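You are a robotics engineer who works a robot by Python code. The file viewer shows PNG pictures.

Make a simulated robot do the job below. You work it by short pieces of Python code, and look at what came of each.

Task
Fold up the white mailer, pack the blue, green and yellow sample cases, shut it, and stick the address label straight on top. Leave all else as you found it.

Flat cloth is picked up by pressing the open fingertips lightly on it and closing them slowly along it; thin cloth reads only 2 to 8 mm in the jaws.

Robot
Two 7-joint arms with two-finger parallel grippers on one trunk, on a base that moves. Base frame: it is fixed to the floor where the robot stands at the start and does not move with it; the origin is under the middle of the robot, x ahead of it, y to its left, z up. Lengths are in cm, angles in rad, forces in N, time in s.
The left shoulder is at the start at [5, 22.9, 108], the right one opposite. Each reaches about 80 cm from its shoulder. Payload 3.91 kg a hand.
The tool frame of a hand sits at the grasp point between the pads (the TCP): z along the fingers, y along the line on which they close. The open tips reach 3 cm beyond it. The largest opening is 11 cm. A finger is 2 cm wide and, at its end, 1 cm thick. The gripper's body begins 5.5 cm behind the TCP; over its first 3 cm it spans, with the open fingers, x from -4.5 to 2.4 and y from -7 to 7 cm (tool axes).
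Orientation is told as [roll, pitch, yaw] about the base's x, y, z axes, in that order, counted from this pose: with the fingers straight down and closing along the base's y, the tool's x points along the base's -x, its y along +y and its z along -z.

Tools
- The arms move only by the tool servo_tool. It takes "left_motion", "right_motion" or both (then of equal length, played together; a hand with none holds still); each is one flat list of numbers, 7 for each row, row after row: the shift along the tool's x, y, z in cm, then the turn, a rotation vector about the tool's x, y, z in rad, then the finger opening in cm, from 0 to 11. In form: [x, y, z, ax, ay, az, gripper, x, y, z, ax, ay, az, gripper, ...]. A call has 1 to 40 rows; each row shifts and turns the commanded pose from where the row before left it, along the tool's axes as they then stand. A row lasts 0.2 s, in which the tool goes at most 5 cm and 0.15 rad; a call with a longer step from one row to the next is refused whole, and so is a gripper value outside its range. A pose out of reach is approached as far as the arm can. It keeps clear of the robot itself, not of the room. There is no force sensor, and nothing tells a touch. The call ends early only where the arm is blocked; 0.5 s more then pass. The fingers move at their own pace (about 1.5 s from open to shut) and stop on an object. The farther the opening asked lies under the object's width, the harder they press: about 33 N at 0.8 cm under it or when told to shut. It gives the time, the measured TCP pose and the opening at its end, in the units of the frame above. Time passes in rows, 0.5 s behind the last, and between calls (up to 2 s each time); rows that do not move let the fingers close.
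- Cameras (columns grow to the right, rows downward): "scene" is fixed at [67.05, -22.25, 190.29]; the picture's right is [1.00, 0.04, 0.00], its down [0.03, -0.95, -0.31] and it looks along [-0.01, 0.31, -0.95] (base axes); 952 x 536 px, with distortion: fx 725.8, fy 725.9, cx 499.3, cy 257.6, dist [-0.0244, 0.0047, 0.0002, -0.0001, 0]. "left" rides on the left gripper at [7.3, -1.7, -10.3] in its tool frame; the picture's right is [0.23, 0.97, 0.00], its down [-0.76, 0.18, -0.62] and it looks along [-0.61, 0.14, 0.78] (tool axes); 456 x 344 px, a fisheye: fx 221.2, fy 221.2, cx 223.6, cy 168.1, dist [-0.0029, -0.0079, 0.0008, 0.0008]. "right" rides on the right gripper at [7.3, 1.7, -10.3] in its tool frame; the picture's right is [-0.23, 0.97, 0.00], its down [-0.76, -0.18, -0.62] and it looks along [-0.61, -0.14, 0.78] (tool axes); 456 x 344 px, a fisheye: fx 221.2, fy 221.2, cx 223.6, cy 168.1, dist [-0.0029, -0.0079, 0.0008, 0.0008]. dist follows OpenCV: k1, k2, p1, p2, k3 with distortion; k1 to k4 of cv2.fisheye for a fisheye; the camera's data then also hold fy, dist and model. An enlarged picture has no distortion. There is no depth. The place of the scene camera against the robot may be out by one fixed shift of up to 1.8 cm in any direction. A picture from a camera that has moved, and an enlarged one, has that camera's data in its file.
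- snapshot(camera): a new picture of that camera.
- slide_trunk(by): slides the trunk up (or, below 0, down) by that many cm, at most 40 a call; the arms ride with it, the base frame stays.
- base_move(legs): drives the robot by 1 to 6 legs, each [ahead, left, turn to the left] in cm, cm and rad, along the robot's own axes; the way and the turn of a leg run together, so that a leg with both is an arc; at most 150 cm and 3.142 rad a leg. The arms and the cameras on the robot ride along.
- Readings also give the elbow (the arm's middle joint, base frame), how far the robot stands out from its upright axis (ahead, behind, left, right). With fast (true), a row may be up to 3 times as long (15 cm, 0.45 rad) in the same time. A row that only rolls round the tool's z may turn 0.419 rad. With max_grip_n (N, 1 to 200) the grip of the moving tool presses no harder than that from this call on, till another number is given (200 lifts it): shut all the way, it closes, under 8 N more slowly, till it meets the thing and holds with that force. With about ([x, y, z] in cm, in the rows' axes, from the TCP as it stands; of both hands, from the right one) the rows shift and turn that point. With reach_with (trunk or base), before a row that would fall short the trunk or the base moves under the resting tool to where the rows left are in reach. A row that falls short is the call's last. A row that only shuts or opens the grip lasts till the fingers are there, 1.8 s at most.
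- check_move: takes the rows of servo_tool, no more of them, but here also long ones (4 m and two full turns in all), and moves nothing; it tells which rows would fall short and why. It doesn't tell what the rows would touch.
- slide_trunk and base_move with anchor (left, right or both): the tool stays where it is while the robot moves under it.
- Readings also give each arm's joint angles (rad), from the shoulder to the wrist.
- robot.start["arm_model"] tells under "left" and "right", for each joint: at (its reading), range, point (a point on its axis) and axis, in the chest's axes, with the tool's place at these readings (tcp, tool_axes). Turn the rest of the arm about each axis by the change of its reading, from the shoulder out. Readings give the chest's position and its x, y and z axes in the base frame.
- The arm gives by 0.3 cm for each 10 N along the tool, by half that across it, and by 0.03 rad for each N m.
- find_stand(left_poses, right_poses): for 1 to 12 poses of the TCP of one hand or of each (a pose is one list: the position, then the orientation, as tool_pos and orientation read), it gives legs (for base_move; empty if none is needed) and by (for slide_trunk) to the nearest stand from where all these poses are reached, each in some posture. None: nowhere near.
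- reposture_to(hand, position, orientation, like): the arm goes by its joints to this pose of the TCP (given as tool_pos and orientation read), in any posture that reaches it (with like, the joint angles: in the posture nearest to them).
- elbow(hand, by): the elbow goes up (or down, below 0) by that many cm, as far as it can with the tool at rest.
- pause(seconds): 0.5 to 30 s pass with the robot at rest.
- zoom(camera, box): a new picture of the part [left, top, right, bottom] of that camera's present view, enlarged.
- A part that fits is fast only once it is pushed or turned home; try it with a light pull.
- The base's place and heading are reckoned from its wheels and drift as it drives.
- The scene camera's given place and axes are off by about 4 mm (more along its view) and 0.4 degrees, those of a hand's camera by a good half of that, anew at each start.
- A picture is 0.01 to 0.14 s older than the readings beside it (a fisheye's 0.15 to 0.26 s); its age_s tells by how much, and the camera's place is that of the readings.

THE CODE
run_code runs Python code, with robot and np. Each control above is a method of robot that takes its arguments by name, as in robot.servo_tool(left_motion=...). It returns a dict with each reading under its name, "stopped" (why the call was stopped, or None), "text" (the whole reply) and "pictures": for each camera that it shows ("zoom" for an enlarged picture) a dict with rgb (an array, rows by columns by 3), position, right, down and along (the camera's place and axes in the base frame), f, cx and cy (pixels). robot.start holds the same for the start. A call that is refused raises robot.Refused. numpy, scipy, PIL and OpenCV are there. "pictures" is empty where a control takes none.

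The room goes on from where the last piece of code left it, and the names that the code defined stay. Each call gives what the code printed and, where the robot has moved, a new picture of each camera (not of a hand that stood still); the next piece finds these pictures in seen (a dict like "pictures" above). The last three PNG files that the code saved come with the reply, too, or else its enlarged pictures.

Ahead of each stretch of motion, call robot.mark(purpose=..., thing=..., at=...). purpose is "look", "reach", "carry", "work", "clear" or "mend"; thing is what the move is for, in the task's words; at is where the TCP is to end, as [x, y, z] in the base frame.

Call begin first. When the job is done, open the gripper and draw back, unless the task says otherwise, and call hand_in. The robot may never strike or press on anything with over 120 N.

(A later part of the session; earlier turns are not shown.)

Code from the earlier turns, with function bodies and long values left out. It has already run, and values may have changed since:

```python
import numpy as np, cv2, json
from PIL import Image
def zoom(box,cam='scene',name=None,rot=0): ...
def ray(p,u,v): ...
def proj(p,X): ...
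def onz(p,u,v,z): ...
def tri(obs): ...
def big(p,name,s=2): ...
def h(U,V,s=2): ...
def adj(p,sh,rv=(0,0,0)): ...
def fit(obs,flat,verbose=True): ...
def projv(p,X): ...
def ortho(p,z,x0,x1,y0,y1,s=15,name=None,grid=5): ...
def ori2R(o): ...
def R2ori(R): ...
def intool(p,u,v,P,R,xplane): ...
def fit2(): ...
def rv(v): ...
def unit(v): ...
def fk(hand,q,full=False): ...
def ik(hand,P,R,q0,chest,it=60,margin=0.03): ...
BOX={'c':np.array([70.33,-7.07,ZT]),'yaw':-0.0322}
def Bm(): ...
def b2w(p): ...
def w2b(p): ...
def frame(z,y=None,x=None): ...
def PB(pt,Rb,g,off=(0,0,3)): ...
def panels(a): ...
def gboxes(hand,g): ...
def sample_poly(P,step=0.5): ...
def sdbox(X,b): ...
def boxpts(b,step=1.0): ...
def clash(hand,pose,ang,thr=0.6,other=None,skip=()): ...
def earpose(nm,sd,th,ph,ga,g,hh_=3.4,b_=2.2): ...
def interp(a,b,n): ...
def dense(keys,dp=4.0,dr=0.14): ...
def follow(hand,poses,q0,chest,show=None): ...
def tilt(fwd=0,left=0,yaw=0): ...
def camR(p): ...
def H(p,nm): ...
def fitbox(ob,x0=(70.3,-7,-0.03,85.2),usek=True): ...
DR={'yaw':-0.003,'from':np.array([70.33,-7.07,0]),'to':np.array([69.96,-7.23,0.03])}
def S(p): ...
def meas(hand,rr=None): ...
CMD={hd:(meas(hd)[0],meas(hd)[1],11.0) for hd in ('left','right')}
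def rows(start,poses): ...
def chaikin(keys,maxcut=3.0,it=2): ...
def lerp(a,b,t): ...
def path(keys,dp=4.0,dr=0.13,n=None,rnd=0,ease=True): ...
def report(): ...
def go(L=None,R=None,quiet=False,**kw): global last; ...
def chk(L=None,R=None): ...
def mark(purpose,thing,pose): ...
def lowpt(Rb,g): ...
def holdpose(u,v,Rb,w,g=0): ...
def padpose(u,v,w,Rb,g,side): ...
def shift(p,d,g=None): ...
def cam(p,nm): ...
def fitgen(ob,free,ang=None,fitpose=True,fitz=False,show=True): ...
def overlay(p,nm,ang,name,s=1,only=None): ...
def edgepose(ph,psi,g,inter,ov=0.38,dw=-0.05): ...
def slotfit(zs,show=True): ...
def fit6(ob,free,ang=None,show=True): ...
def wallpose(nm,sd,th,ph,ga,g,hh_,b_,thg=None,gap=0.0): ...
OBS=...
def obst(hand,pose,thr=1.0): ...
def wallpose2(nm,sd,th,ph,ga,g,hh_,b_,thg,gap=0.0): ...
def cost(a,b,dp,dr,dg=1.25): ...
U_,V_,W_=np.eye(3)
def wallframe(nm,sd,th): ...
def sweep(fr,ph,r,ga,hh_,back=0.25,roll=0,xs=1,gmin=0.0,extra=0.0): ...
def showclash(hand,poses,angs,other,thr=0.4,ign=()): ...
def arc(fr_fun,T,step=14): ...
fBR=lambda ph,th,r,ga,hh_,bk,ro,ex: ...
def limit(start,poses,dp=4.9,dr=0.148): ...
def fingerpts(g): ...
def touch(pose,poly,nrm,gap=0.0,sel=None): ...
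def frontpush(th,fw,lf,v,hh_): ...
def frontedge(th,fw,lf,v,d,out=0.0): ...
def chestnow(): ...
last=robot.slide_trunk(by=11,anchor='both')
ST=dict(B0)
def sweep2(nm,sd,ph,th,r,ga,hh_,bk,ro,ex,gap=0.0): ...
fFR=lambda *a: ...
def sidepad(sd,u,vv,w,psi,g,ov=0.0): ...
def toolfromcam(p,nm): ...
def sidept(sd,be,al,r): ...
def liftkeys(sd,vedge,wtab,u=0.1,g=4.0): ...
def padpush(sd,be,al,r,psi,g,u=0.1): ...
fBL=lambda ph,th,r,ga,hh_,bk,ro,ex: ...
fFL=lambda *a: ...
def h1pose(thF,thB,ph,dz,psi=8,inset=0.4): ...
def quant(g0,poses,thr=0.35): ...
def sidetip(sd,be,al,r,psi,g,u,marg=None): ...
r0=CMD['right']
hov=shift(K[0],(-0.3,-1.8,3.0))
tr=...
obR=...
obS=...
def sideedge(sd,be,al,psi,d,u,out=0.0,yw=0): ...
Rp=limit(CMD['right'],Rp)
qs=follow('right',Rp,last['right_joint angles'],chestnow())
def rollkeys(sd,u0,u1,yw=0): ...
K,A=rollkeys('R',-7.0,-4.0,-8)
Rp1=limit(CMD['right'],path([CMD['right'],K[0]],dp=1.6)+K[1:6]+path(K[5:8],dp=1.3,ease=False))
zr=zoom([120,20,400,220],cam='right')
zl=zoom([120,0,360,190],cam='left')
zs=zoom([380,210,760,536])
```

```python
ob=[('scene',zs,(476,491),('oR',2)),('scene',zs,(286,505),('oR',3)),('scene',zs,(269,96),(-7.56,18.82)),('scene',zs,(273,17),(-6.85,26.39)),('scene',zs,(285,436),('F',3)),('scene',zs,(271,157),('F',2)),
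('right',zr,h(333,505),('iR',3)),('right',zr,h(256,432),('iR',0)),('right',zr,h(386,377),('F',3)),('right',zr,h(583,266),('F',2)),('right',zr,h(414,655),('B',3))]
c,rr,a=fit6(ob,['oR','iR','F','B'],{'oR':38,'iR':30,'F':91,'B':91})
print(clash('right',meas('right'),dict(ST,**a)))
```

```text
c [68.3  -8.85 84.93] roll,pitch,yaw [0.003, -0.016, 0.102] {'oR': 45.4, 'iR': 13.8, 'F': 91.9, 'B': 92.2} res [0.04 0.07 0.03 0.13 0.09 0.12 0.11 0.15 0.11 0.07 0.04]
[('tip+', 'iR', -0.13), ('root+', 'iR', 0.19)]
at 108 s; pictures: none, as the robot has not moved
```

```python
BOX['c']=np.array([68.2,-8.97,85.1]); BOX['yaw']=0.10
Tt=[(58,22,4.1,46,2.5,-4.0),(75,33,4.1,42,6.0,-4.0),(87,52,4.1,36,7.0,-4.0)]
K2=[sidetip('R',*t) for t in Tt]+[sidetip('R',90,68,4.1,32,6.3,-4.0),sidetip('R',90,84,4.1,29,None,-4.0,marg=0.1)]
showclash('right',K2,[dict(ST,oR=a,iR=b) for a,b in [t[:2] for t in Tt]+[(90,68),(90,84)]],meas('left'))
Rp=quant(0,path([CMD['right']]+K2,dp=1.2)); print([round(float(p[2]),1) for p in Rp]); chk(R=Rp)
mark('work','white mailer',Rp[-1])
go(R=Rp)
zr=zoom([120,0,400,200],cam='right'); big(zr,'a.png')
zs=zoom([400,380,640,536]); Image.fromarray(zs['rgb']).save('c.png')
```

```text
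{'B': 91, 'lid': -3, 'eBR': 90, 'F': 91, 'eFL': 110, 'eFR': 89, 'eBL': 110, 'oR': 58, 'iR': 22} g2.5 [('tip+', 'iR', -0.14)] []
{'B': 91, 'lid': -3, 'eBR': 90, 'F': 91, 'eFL': 110, 'eFR': 89, 'eBL': 110, 'oR': 75, 'iR': 33} g6.0 [('tip+', 'iR', -0.14)] []
{'B': 91, 'lid': -3, 'eBR': 90, 'F': 91, 'eFL': 110, 'eFR': 89, 'eBL': 110, 'oR': 87, 'iR': 52} g7.0 [('tip+', 'iR', -0.04)] []
{'B': 91, 'lid': -3, 'eBR': 90, 'F': 91, 'eFL': 110, 'eFR': 89, 'eBL': 110, 'oR': 90, 'iR': 68} g6.3 [('tip+', 'iR', 0.01)] []
{'B': 91, 'lid': -3, 'eBR': 90, 'F': 91, 'eFL': 110, 'eFR': 89, 'eBL': 110, 'oR': 90, 'iR': 84} g5.1 [('tip-', 'eFR', 0.29), ('tip-', 'oR', 0.09), ('tip+', 'iR', -0.01)] []
[0.7, 1.8, 2.9, 4.1, 5.1, 6.1, 6.1, 6.8, 6.8, 6.4, 5.6, 5.1]
right 12 every row is in reach
left tip(box) [0.19 9.7  6.4 ] err(box) [0.32 0.04 0.8 ] rot err [ -7. -10.   1.] g 5.11 q [ 1.52  0.69 -1.69  1.97 -1.65  1.3  -0.18]
right tip(box) [-4.06 -9.46  7.33] err(box) [-0.07  0.05  0.37] rot err [ 1. -3. -5.] g 5.09 q [ 1.09  0.89 -1.24  2.03 -1.57  1.23 -2.2 ]
t 110.4 stopped None chest [26.38, -9.03, 118.85]
at 110 s; pictures: scene, right, a.png, c.png
```

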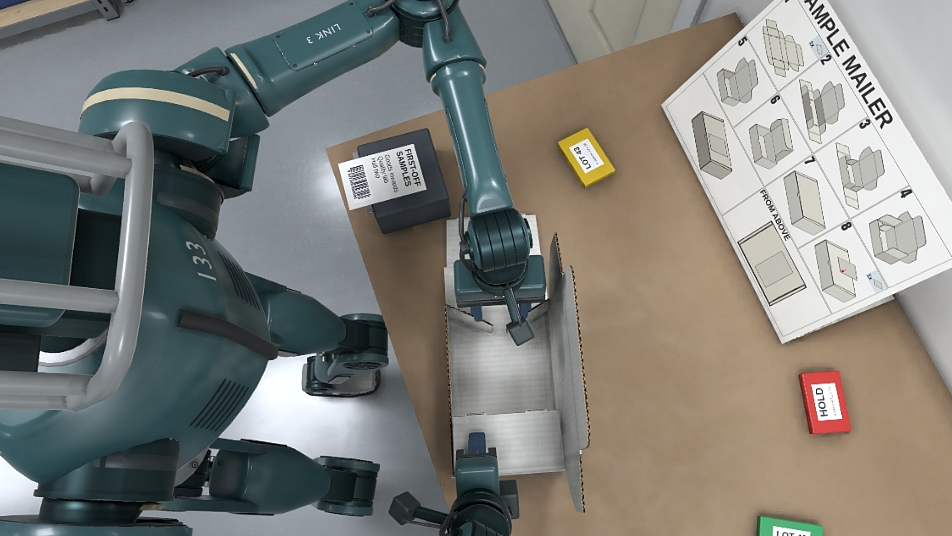

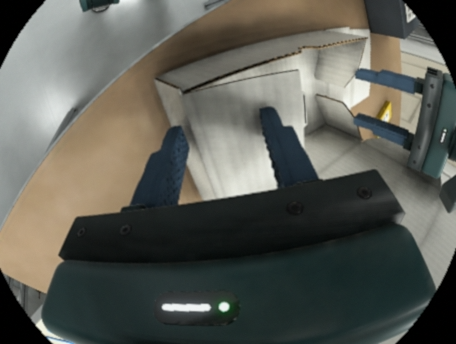

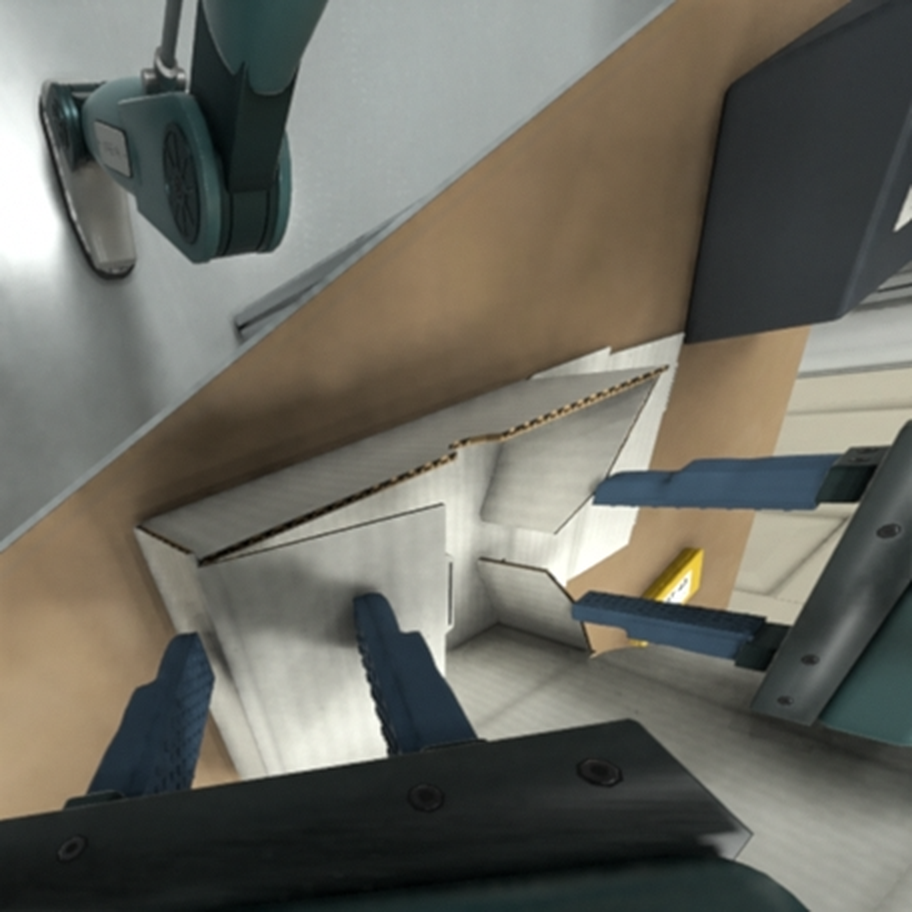

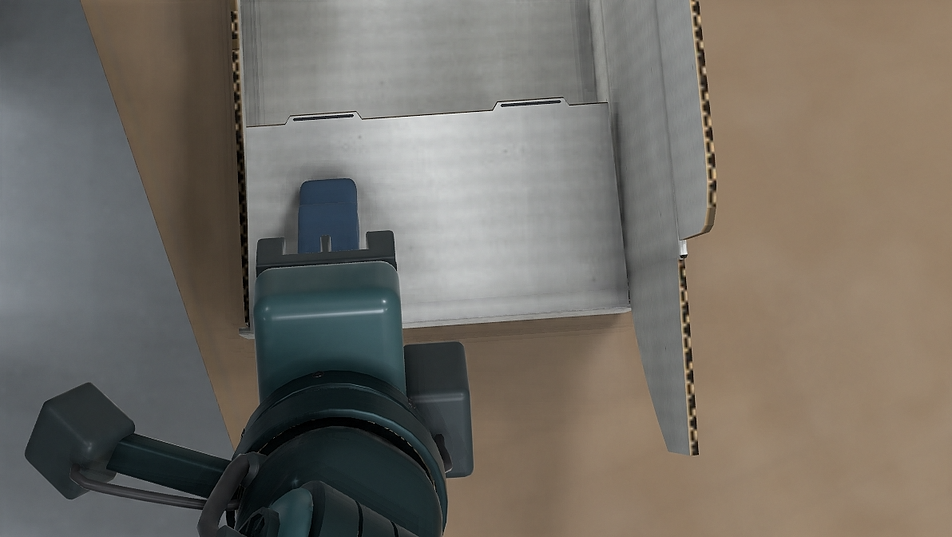

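```python
print(OBS, BOX, DR)
for c in ['scene','left','right']:
    r=robot.snapshot(camera=c); big(r['pictures'][c],c+'_now.png')
```

```text
{'blue': (array([ 87.3 , -34.4 ,  85.85]), 1.22, array([4.4 , 2.9 , 0.85])), 'yellow': (array([80.1 , 27.5 , 85.85]), 2.12, array([4.4 , 2.9 , 0.85])), 'green': (array([107.2 , -27.6 ,  85.85]), -0.1, array([4.4 , 2.9 , 0.85])), 'disp': (array([52.3, 20.9, 88.8]), 0.325, array([5.6, 5.8, 3.8]))} {'c': array([68.2 , -8.97, 85.1 ]), 'yaw': 0.1} {'yaw': -0.006, 'from': array([70.33, -7.07,  0.  ]), 'to': array([70.04, -7.01,  0.08])}
at 110 s; pictures: scene_now.png, left_now.png, right_now.png
```

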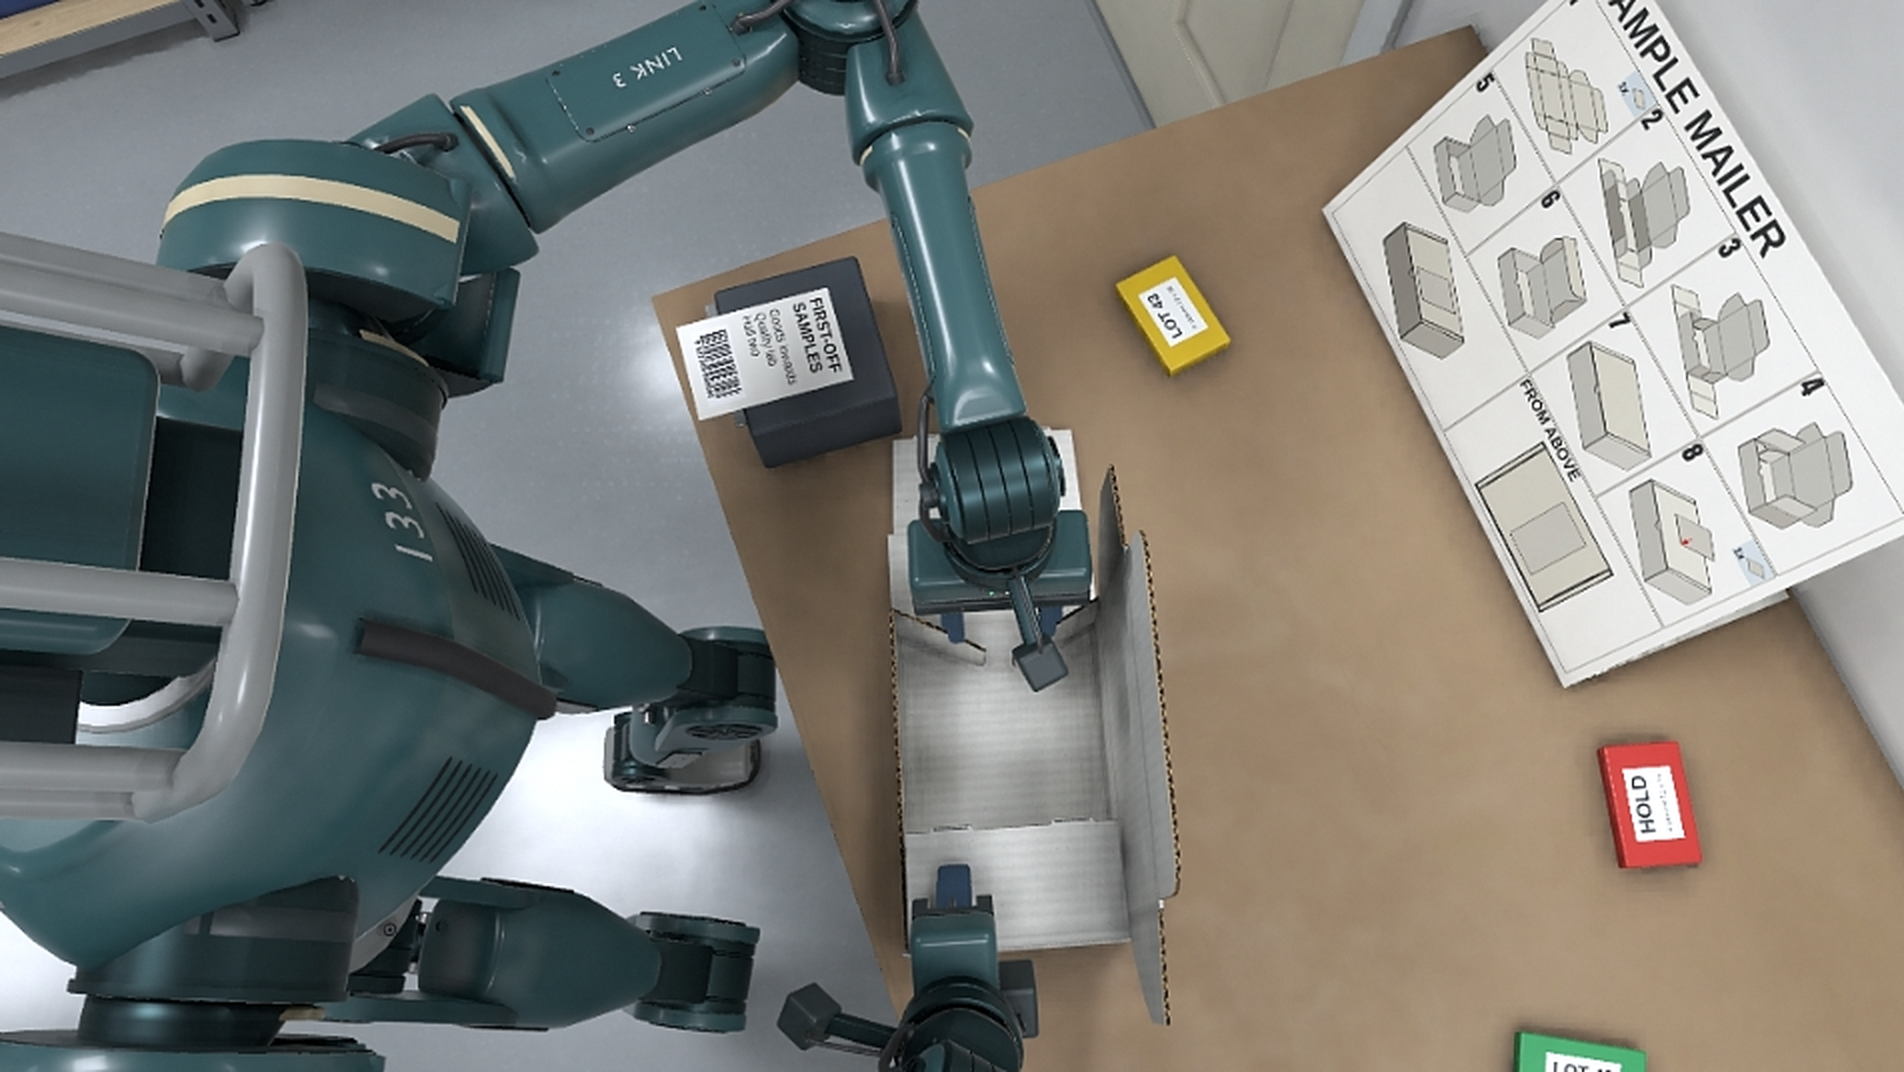

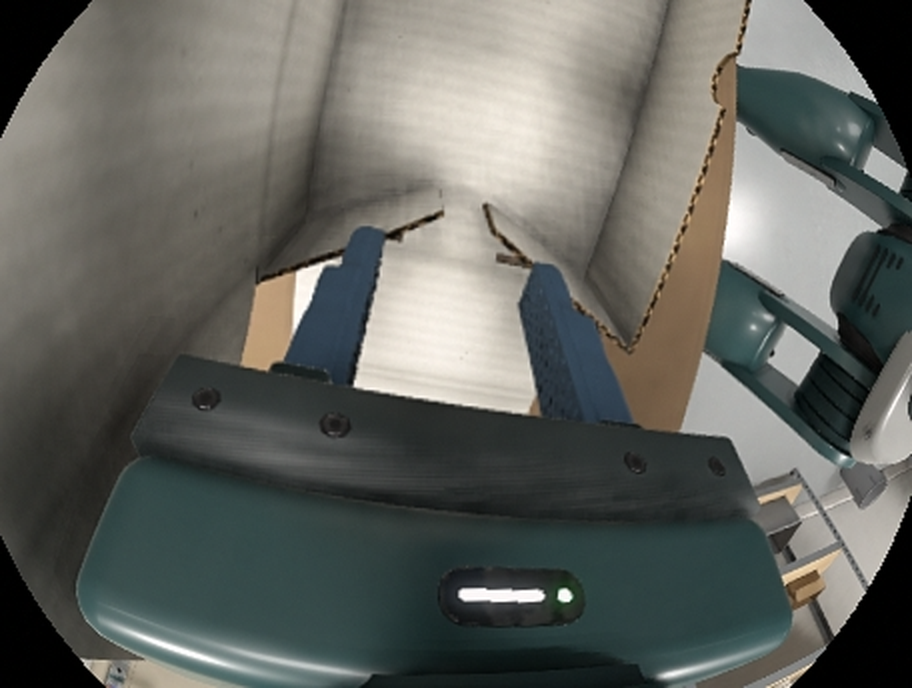

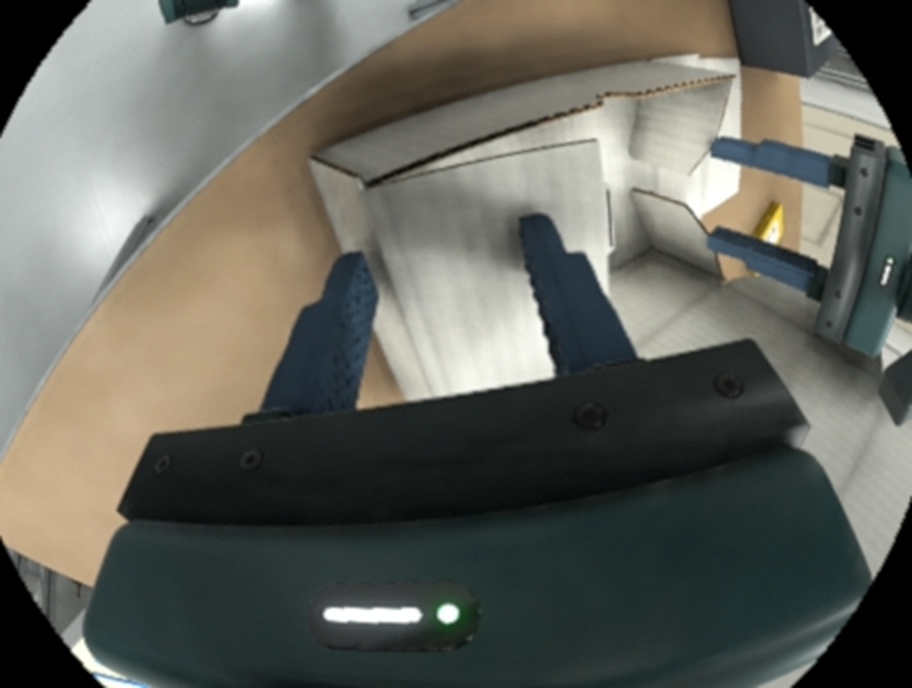

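```python
A0=dict(ST); A0.update(oR=90,eFR=90,eBR=90)
spec=[(100,4.1,28),(120,4.1,25),(138,4.1,19),(152,4.1,12),(166,4.0,5),(176,4.0,1)]
K=[sidetip('R',90,a,r,ps,None,-4.0,marg=0.05) for a,r,ps in spec]
for k,(a,r,ps) in zip(K,spec):
    an=dict(A0,iR=a)
    print(a,'g %.2f'%k[2],'tipc',w2b(k[0]+k[1][:,2]*3),clash('right',k,an,thr=0.4,other=CMD['left']),obst('right',k))
P=quant(CMD['right'][2],path([CMD['right']]+K,dp=1.2,dr=0.08))
print(len(P),[round(p[2],2) for p in P])
print(chk(None,P))
```

```text
100 g 5.24 tipc [-4.   -9.39  5.79] [('tip-', 'eFR', 0.3), ('tip-', 'oR', 0.04), ('tip+', 'iR', -0.01)] []
120 g 4.66 tipc [-4.   -9.59  4.6 ] [('tip-', 'eFR', 0.3), ('tip-', 'oR', 0.06), ('tip+', 'iR', -0.01)] []
138 g 3.67 tipc [-4.   -9.96  3.9 ] [('tip-', 'eFR', 0.3), ('tip-', 'oR', 0.05), ('tip+', 'iR', -0.01)] []
152 g 2.75 tipc [ -4.   -10.36   3.55] [('tip-', 'eFR', 0.3), ('tip-', 'oR', 0.04), ('tip+', 'iR', -0.01)] []
166 g 1.76 tipc [ -4.   -10.82   3.41] [('tip-', 'eFR', 0.3), ('tip-', 'oR', 0.04), ('root-', 'oR', 0.29), ('root-', 'sR', 0.38), ('tip+', 'iR', -0.01)] []
176 g 1.07 tipc [ -4.   -11.17   3.31] [('tip-', 'eFR', 0.3), ('root-', 'eFR', 0.35), ('tip-', 'oR', 0.04), ('root-', 'oR', 0.09), ('root+', 'sR', 0.2), ('root-', 'sR', 0.11), ('tip+', 'iR', -0.01), ('root+', 'iR', 0.14)] []
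9 [np.float64(5.11), np.float64(5.11), np.float64(4.32), np.float64(3.65), np.float64(3.1), np.float64(2.54), np.float64(1.95), np.float64(1.07), np.float64(1.07)]
right 9 every row is in reach
None
at 110 s; pictures: scene
```

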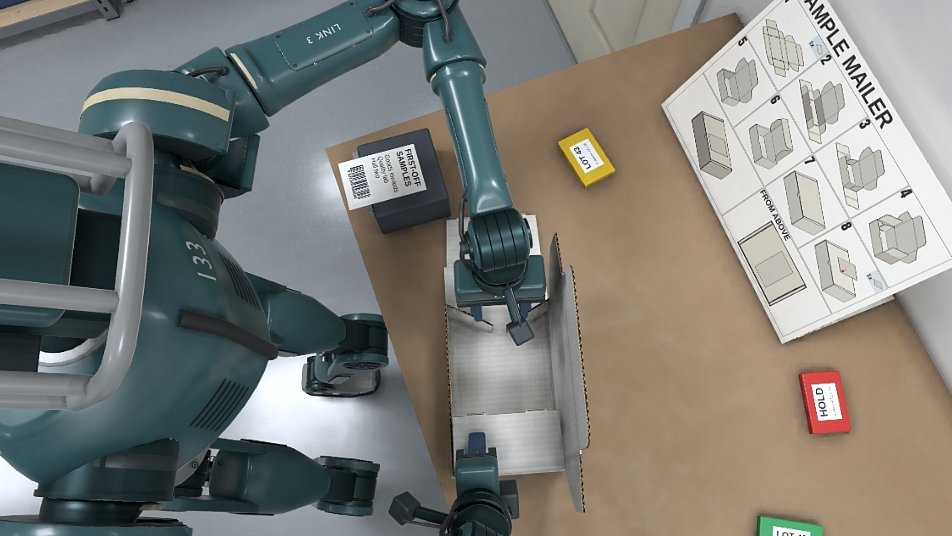

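```python
P=quant(CMD['right'][2],path([CMD['right']]+K,dp=0.9,dr=0.06))
print(len(P),[round(float(p[2]),2) for p in P])
mark('work','white mailer: right inner side wall',P[-1])
r=go(None,P)
print(r['text'][:300])
zoom([420,380,620,510],'scene','z1.png')
big(robot.snapshot(camera='right')['pictures']['right'],'r.png')
```

```text
11 [5.11, 5.11, 4.67, 4.13, 3.61, 3.17, 2.73, 2.27, 1.8, 1.07, 1.07]
left tip(box) [0.24 9.75 6.44] err(box) [0.37 0.09 0.84] rot err [-8. -8.  1.] g 5.2 q [ 1.52  0.69 -1.69  1.97 -1.65  1.3  -0.18]
right tip(box) [ -4.06 -11.04   3.62] err(box) [-0.06  0.12  0.31] rot err [ 2.  1. -4.] g 1.08 q [ 1.22  0.65 -1.44  1.99 -1.85  1.58 -1.93]
t 113.4 stopped None chest [26.38, -9.0, 118.84]
time: 113.4
left_tool_pos: [67.4, 1.19, 94.51]
left_orientation: [-0.007, 0.148, 1.668]
left_width: 5.2
left_joint angles: [1.517, 0.689, -1.691, 1.969, -1.651, 1.3, -0.183]
left_elbow: [56.77, 31.95, 117.15]
right_tool_pos: [65.27, -20.42, 91.72]
right_orientation: [0.02, 0.001, 0.096]
right_width:
at 113 s; pictures: scene, right, z1.png, r.png
```

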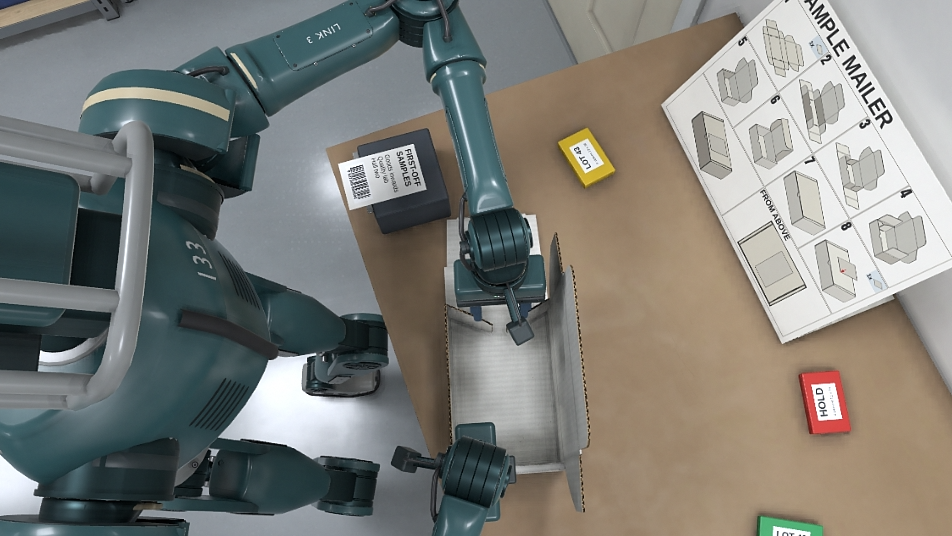

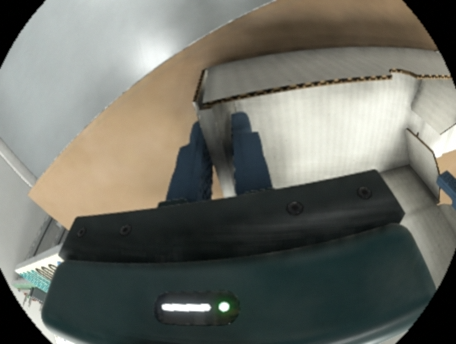

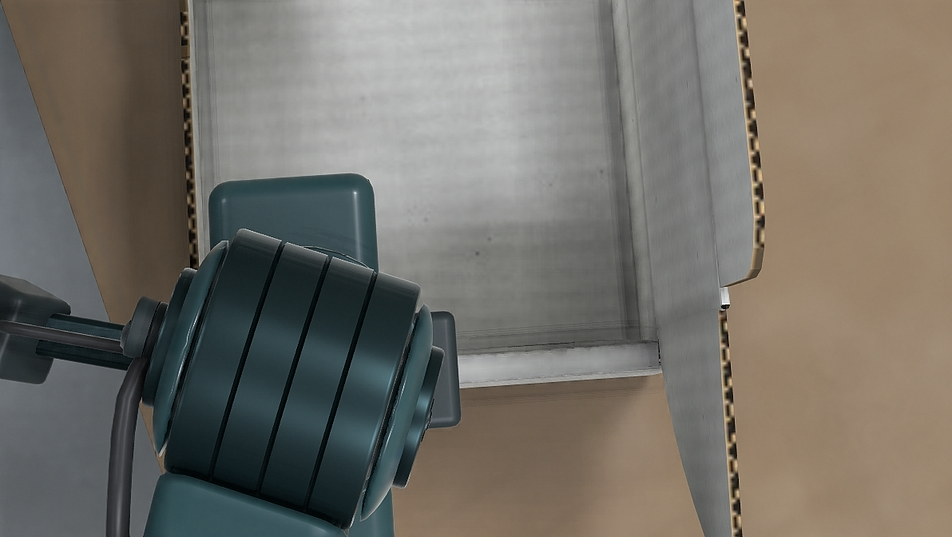

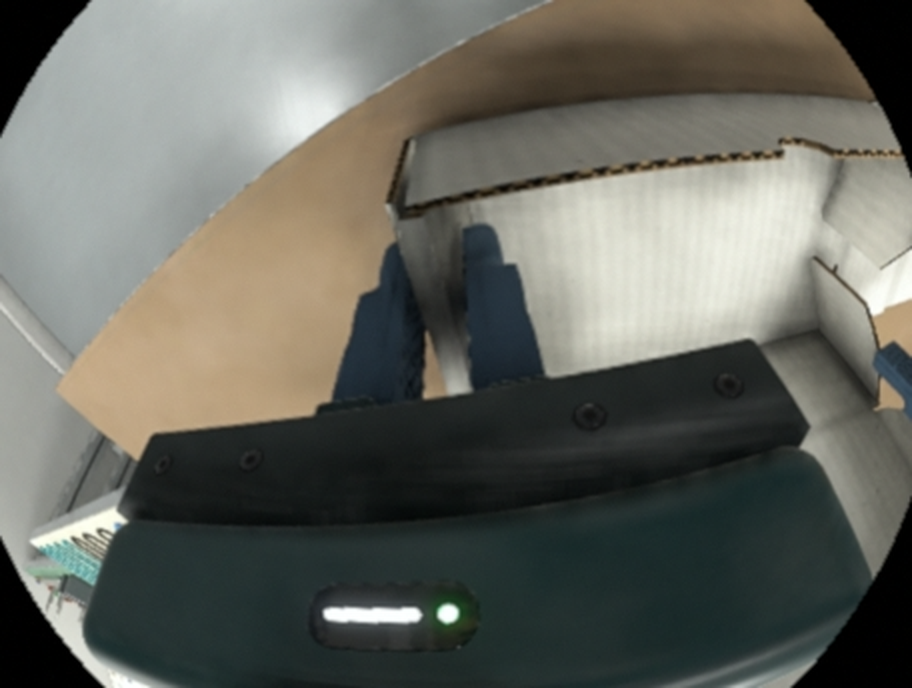

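```python
print(r['text'])
print([k for k in r.keys()])
z=zoom([150,30,330,230],'right','z1.png')
```

```text
time: 113.4
left_tool_pos: [67.4, 1.19, 94.51]
left_orientation: [-0.007, 0.148, 1.668]
left_width: 5.2
left_joint angles: [1.517, 0.689, -1.691, 1.969, -1.651, 1.3, -0.183]
left_elbow: [56.77, 31.95, 117.15]
right_tool_pos: [65.27, -20.42, 91.72]
right_orientation: [0.02, 0.001, 0.096]
right_width: 1.08
right_joint angles: [1.223, 0.654, -1.443, 1.986, -1.847, 1.581, -1.934]
right_elbow: [55.68, -49.55, 110.25]
right joints allow a turn about the tool's z of: [5.061, -1.047]
trunk travel left (down, up): [-41.0, 9.3]
robot x, y, heading: [26.42, -9.23, -0.007]
stands out: [46.4, 29.5, 47.2, 46.3]
chest position: [26.38, -9.0, 118.84]
chest axes: [[1.0, -0.0054, 0.0012], [0.0054, 1.0, 0.0002], [-0.0012, -0.0001, 1.0]]
['stopped', 'text', 'time', 'left_tool_pos', 'left_orientation', 'left_width', 'left_joint angles', 'left_elbow', 'right_tool_pos', 'right_orientation', 'right_width', 'right_joint angles', 'right_elbow', "right joints allow a turn about the tool's z of", 'trunk travel left (down, up)', 'robot x, y, heading', 'stands out', 'chest position', 'chest axes', 'pictures']
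at 113 s; pictures: z1.png
```

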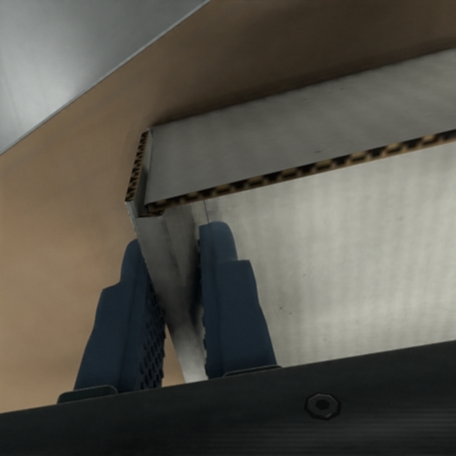

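```python
Rsq=PB((-4,-11.3,3.2),tilt(0,0,0),0.0)
mark('work','white mailer: press right inner wall out against the ears',Rsq)
r=go(None,[lerp(CMD['right'],Rsq,0.6)[:2]+(0.0,),Rsq,Rsq,Rsq],max_grip_n=25)
print(r['text'])
z=zoom([150,30,330,230],'right','z1.png')
z=zoom([130,0,330,150],'left','z2.png')
```

```text
left tip(box) [0.24 9.76 6.44] err(box) [0.37 0.1  0.84] rot err [-8. -8.  1.] g 5.2 q [ 1.52  0.69 -1.69  1.97 -1.65  1.3  -0.18]
right tip(box) [ -4.05 -11.1    3.61] err(box) [-0.05  0.2   0.41] rot err [ 1.  2. -3.] g 0.84 q [ 1.23  0.64 -1.45  1.98 -1.85  1.6  -1.93]
t 114.2 stopped None chest [26.37, -9.0, 118.85]
time: 114.2
left_tool_pos: [67.4, 1.2, 94.51]
left_orientation: [-0.007, 0.148, 1.668]
left_width: 5.2
left_joint angles: [1.517, 0.689, -1.691, 1.967, -1.651, 1.3, -0.183]
left_elbow: [56.77, 31.95, 117.15]
right_tool_pos: [65.28, -20.42, 91.71]
right_orientation: [0.001, 0.002, 0.097]
right_width: 0.84
right_joint angles: [1.23, 0.644, -1.45, 1.983, -1.852, 1.599, -1.927]
right_elbow: [55.72, -49.04, 110.34]
right joints allow a turn about the tool's z of: [5.061, -1.047]
trunk travel left (down, up): [-41.0, 9.3]
robot x, y, heading: [26.42, -9.24, -0.007]
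stands out: [46.4, 29.5, 47.2, 46.0]
chest position: [26.37, -9.0, 118.85]
chest axes: [[1.0, -0.0056, 0.0013], [0.0056, 1.0, 0.0], [-0.0013, 0.0, 1.0]]
at 114 s; pictures: scene, z1.png, z2.png
```

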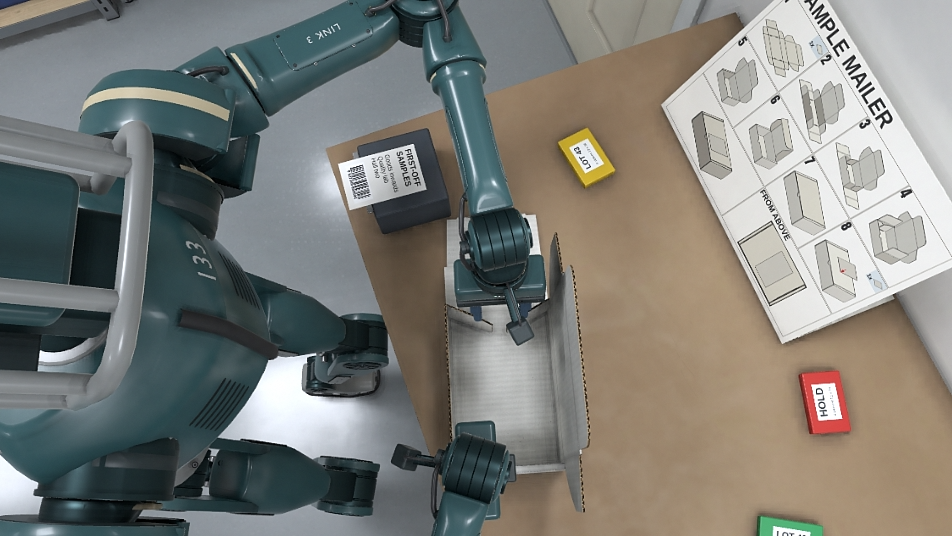

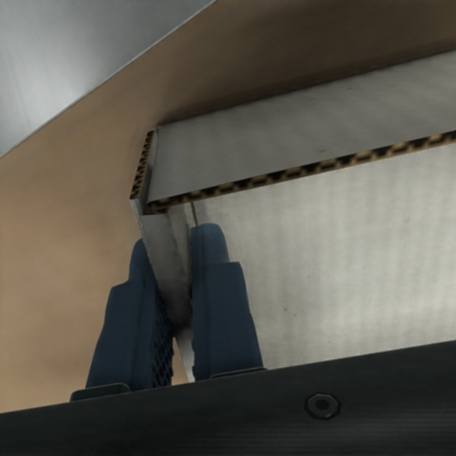

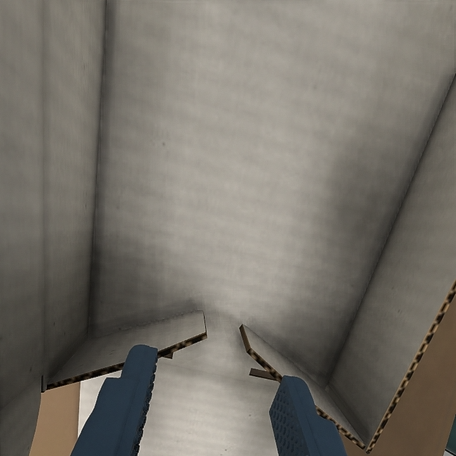

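```python
z=zoom([195,95,255,155],'right','z1.png'); big(z,'z1.png',2)
A1=dict(A0,iR=180,eFL=110,eBL=110)
overlay(z,'right',A1,'z2.png',2)
zs=zoom([490,440,590,490],'scene','z3.png')
```

```text
at 114 s; pictures: z1.png, z2.png, z3.png
```

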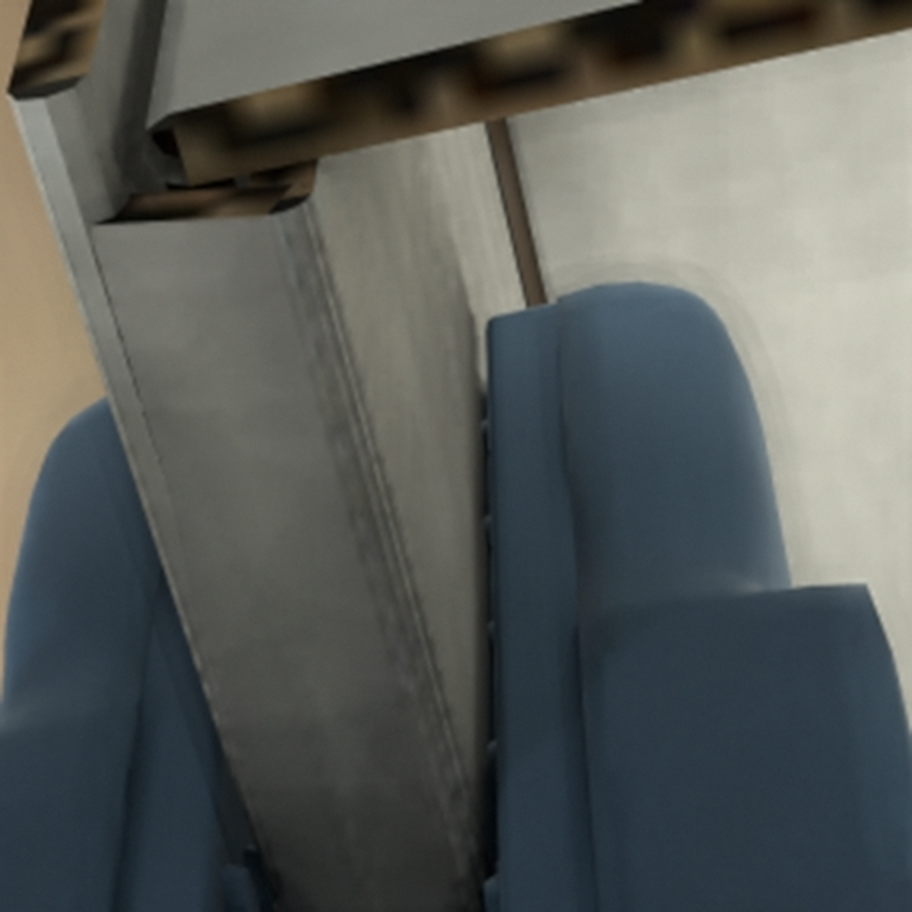

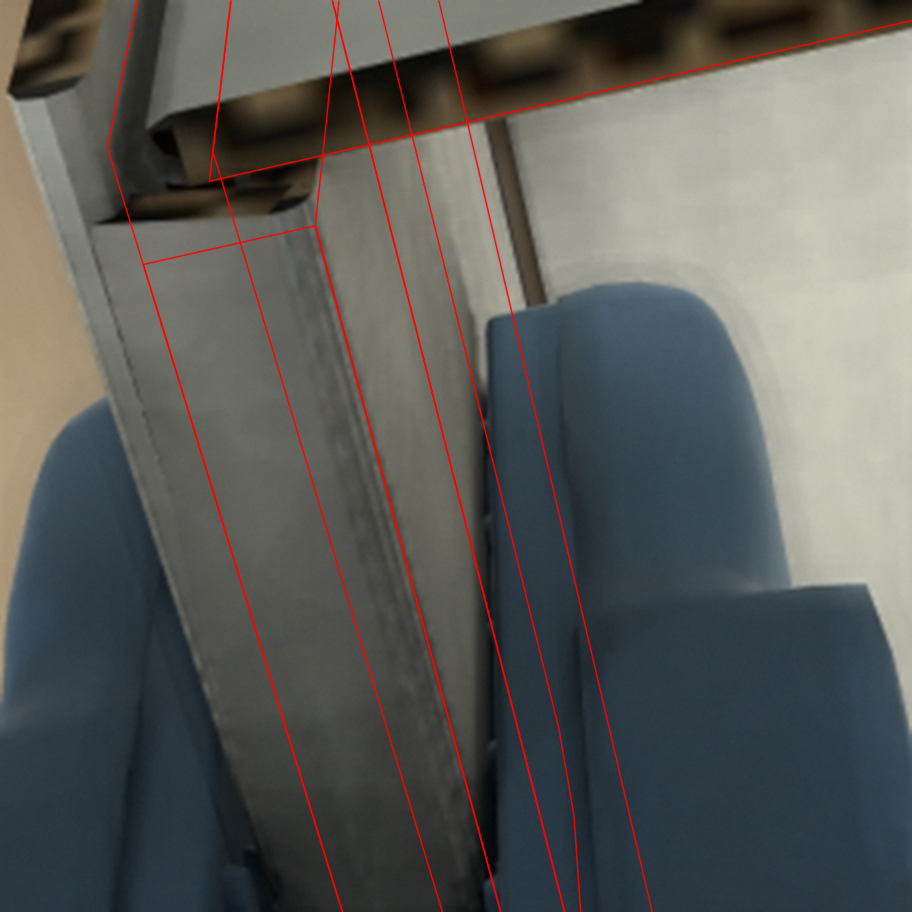

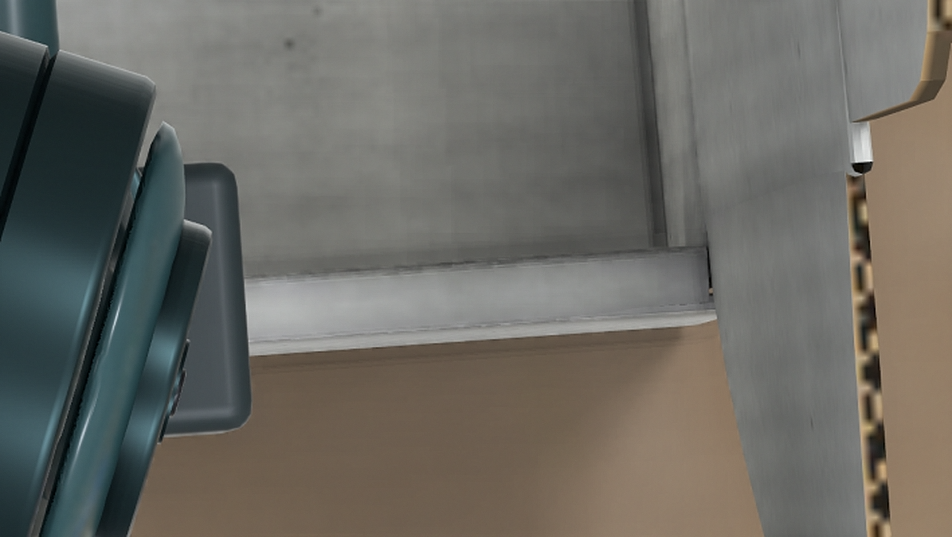

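```python
Rdn=shift(Rsq,(0,0.0,-0.9))
mark('work','white mailer: press right inner wall down into its slots',Rdn)
r=go(None,[lerp(Rsq,Rdn,0.35),lerp(Rsq,Rdn,0.7),Rdn,Rdn],max_grip_n=10)
print(r['text'])
z=zoom([195,95,255,155],'right','z1.png'); big(z,'z1.png',2)
zs=zoom([490,440,590,490],'scene','z3.png')
```

```text
left tip(box) [0.25 9.77 6.44] err(box) [0.36 0.11 0.84] rot err [ -7. -14.   4.] g 5.19 q [ 1.51  0.69 -1.69  1.97 -1.65  1.3  -0.18]
right tip(box) [ -4.05 -11.1    3.61] err(box) [-0.05  0.2   1.31] rot err [ 1.  2. -3.] g 0.84 q [ 1.23  0.64 -1.45  1.98 -1.85  1.6  -1.93]
t 115.1 stopped None chest [26.29, -9.06, 118.83]
time: 115.1
left_tool_pos: [67.39, 1.21, 94.51]
left_orientation: [-0.013, 0.148, 1.67]
left_width: 5.19
left_joint angles: [1.515, 0.688, -1.691, 1.965, -1.653, 1.297, -0.185]
left_elbow: [56.77, 31.95, 117.15]
right_tool_pos: [65.28, -20.42, 91.71]
right_orientation: [0.001, 0.002, 0.097]
right_width: 0.84
right_joint angles: [1.229, 0.642, -1.45, 1.977, -1.852, 1.597, -1.93]
right_elbow: [55.72, -49.04, 110.34]
right joints allow a turn about the tool's z of: [5.061, -1.047]
trunk travel left (down, up): [-41.0, 9.3]
robot x, y, heading: [26.42, -9.24, -0.007]
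stands out: [46.4, 29.5, 47.2, 45.9]
chest position: [26.29, -9.06, 118.83]
chest axes: [[1.0, -0.0056, 0.0026], [0.0056, 1.0, -0.0003], [-0.0026, 0.0003, 1.0]]
at 115 s; pictures: scene, z1.png, z3.png
```

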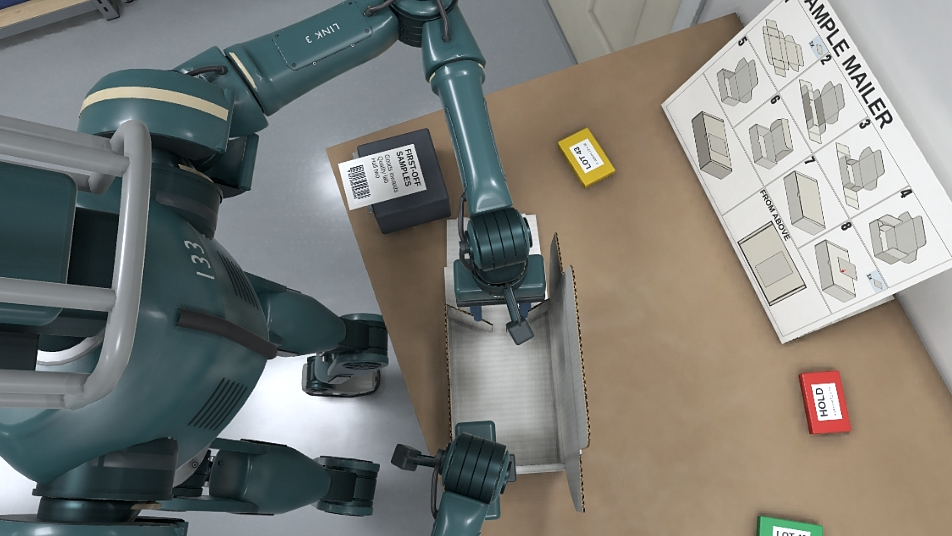

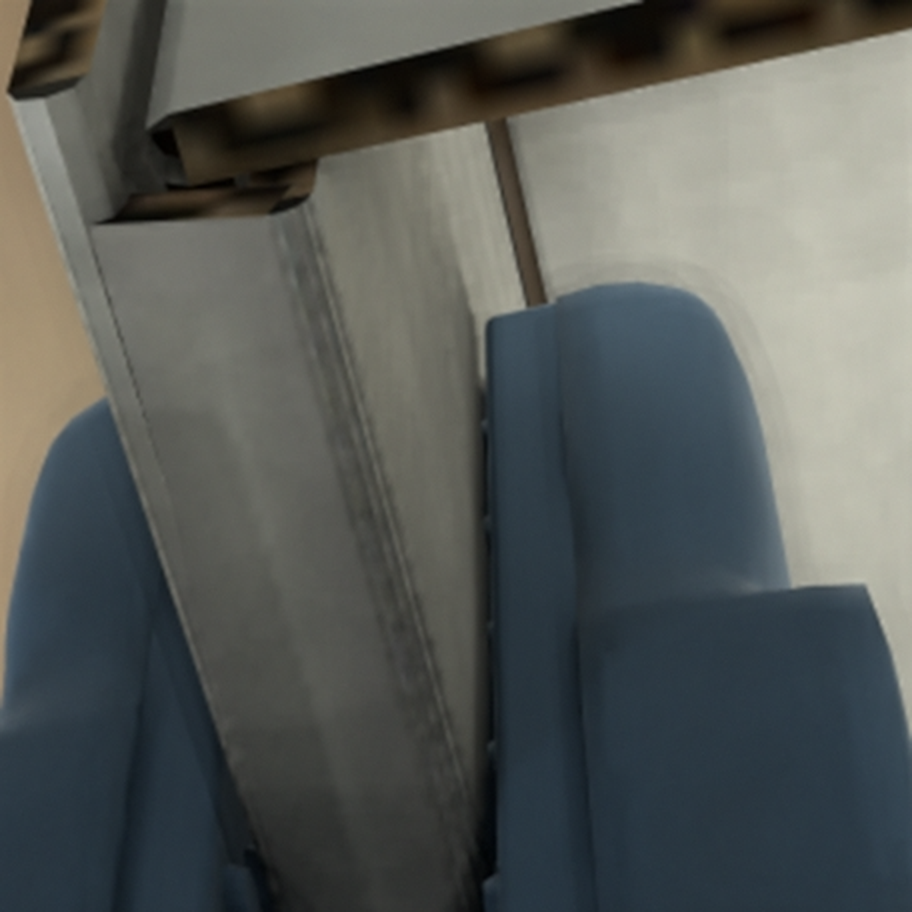

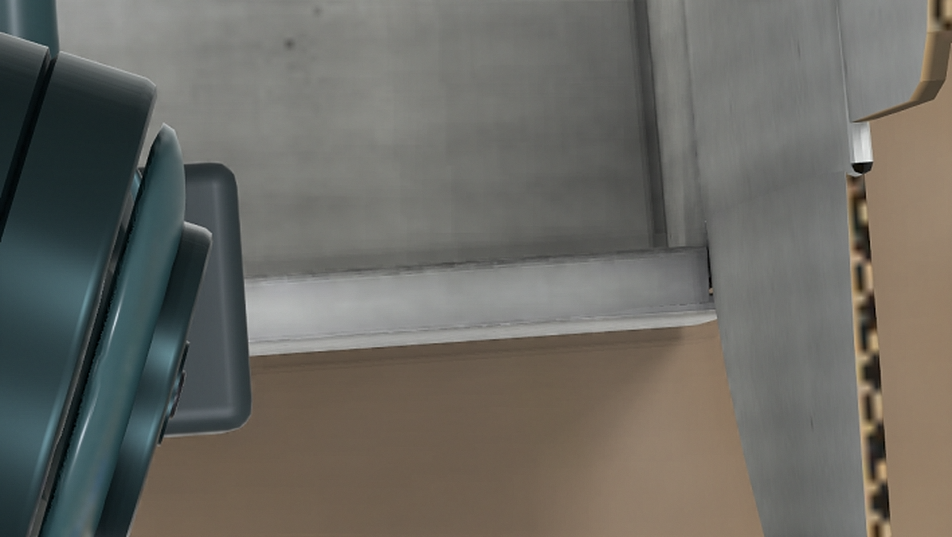

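```python
Rop=PB((-4,-10.9,3.5),tilt(0,0,0),2.4)
mark('work','white mailer: check that the right wall holds',Rop)
r=go(None,[PB((-4,-11.1,3.5),tilt(0,0,0),0),lerp(PB((-4,-11.1,3.5),tilt(0,0,0),0.84),Rop,0.6),Rop,Rop],max_grip_n=200)
print(r['text'][:200], '...', r['text'][-300:])
z=zoom([185,85,275,175],'right','z1.png'); big(z,'z1.png',2)
zs=zoom([490,440,590,490],'scene','z3.png')
```

```text
left tip(box) [0.25 9.76 6.44] err(box) [0.37 0.1  0.84] rot err [-5. -9.  3.] g 5.19 q [ 1.52  0.69 -1.69  1.97 -1.65  1.3  -0.18]
right tip(box) [ -4.11 -10.9    3.68] err(box) [-0.11 -0.    0.18] rot err [ 0.  0. -5.] g 2.41 q [ 1.23  0.64 -1.45  1.98 -1.85  1.61 -1.92]
t 116.0 stopped None chest [26.5, -9.03, 118.93]
time: 116.0
left_tool_pos: [67.4, 1.2, 94.51]
left_orientation: [-0.009, 0.146, 1.67]
left_width: 5.19
left_joint angles: [1.517, 0.689, -1.691, 1.969, -1.651, 1.3, -0.183]
left_elbow: [56.77, 31.95,  ... nts allow a turn about the tool's z of: [5.061, -1.047]
trunk travel left (down, up): [-41.0, 9.3]
robot x, y, heading: [26.42, -9.24, -0.007]
stands out: [46.4, 29.5, 47.2, 45.8]
chest position: [26.5, -9.03, 118.93]
chest axes: [[1.0, -0.0055, 0.001], [0.0055, 1.0, 0.0001], [-0.001, -0.0001, 1.0]]
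at 116 s; pictures: scene, right, z1.png, z3.png
```

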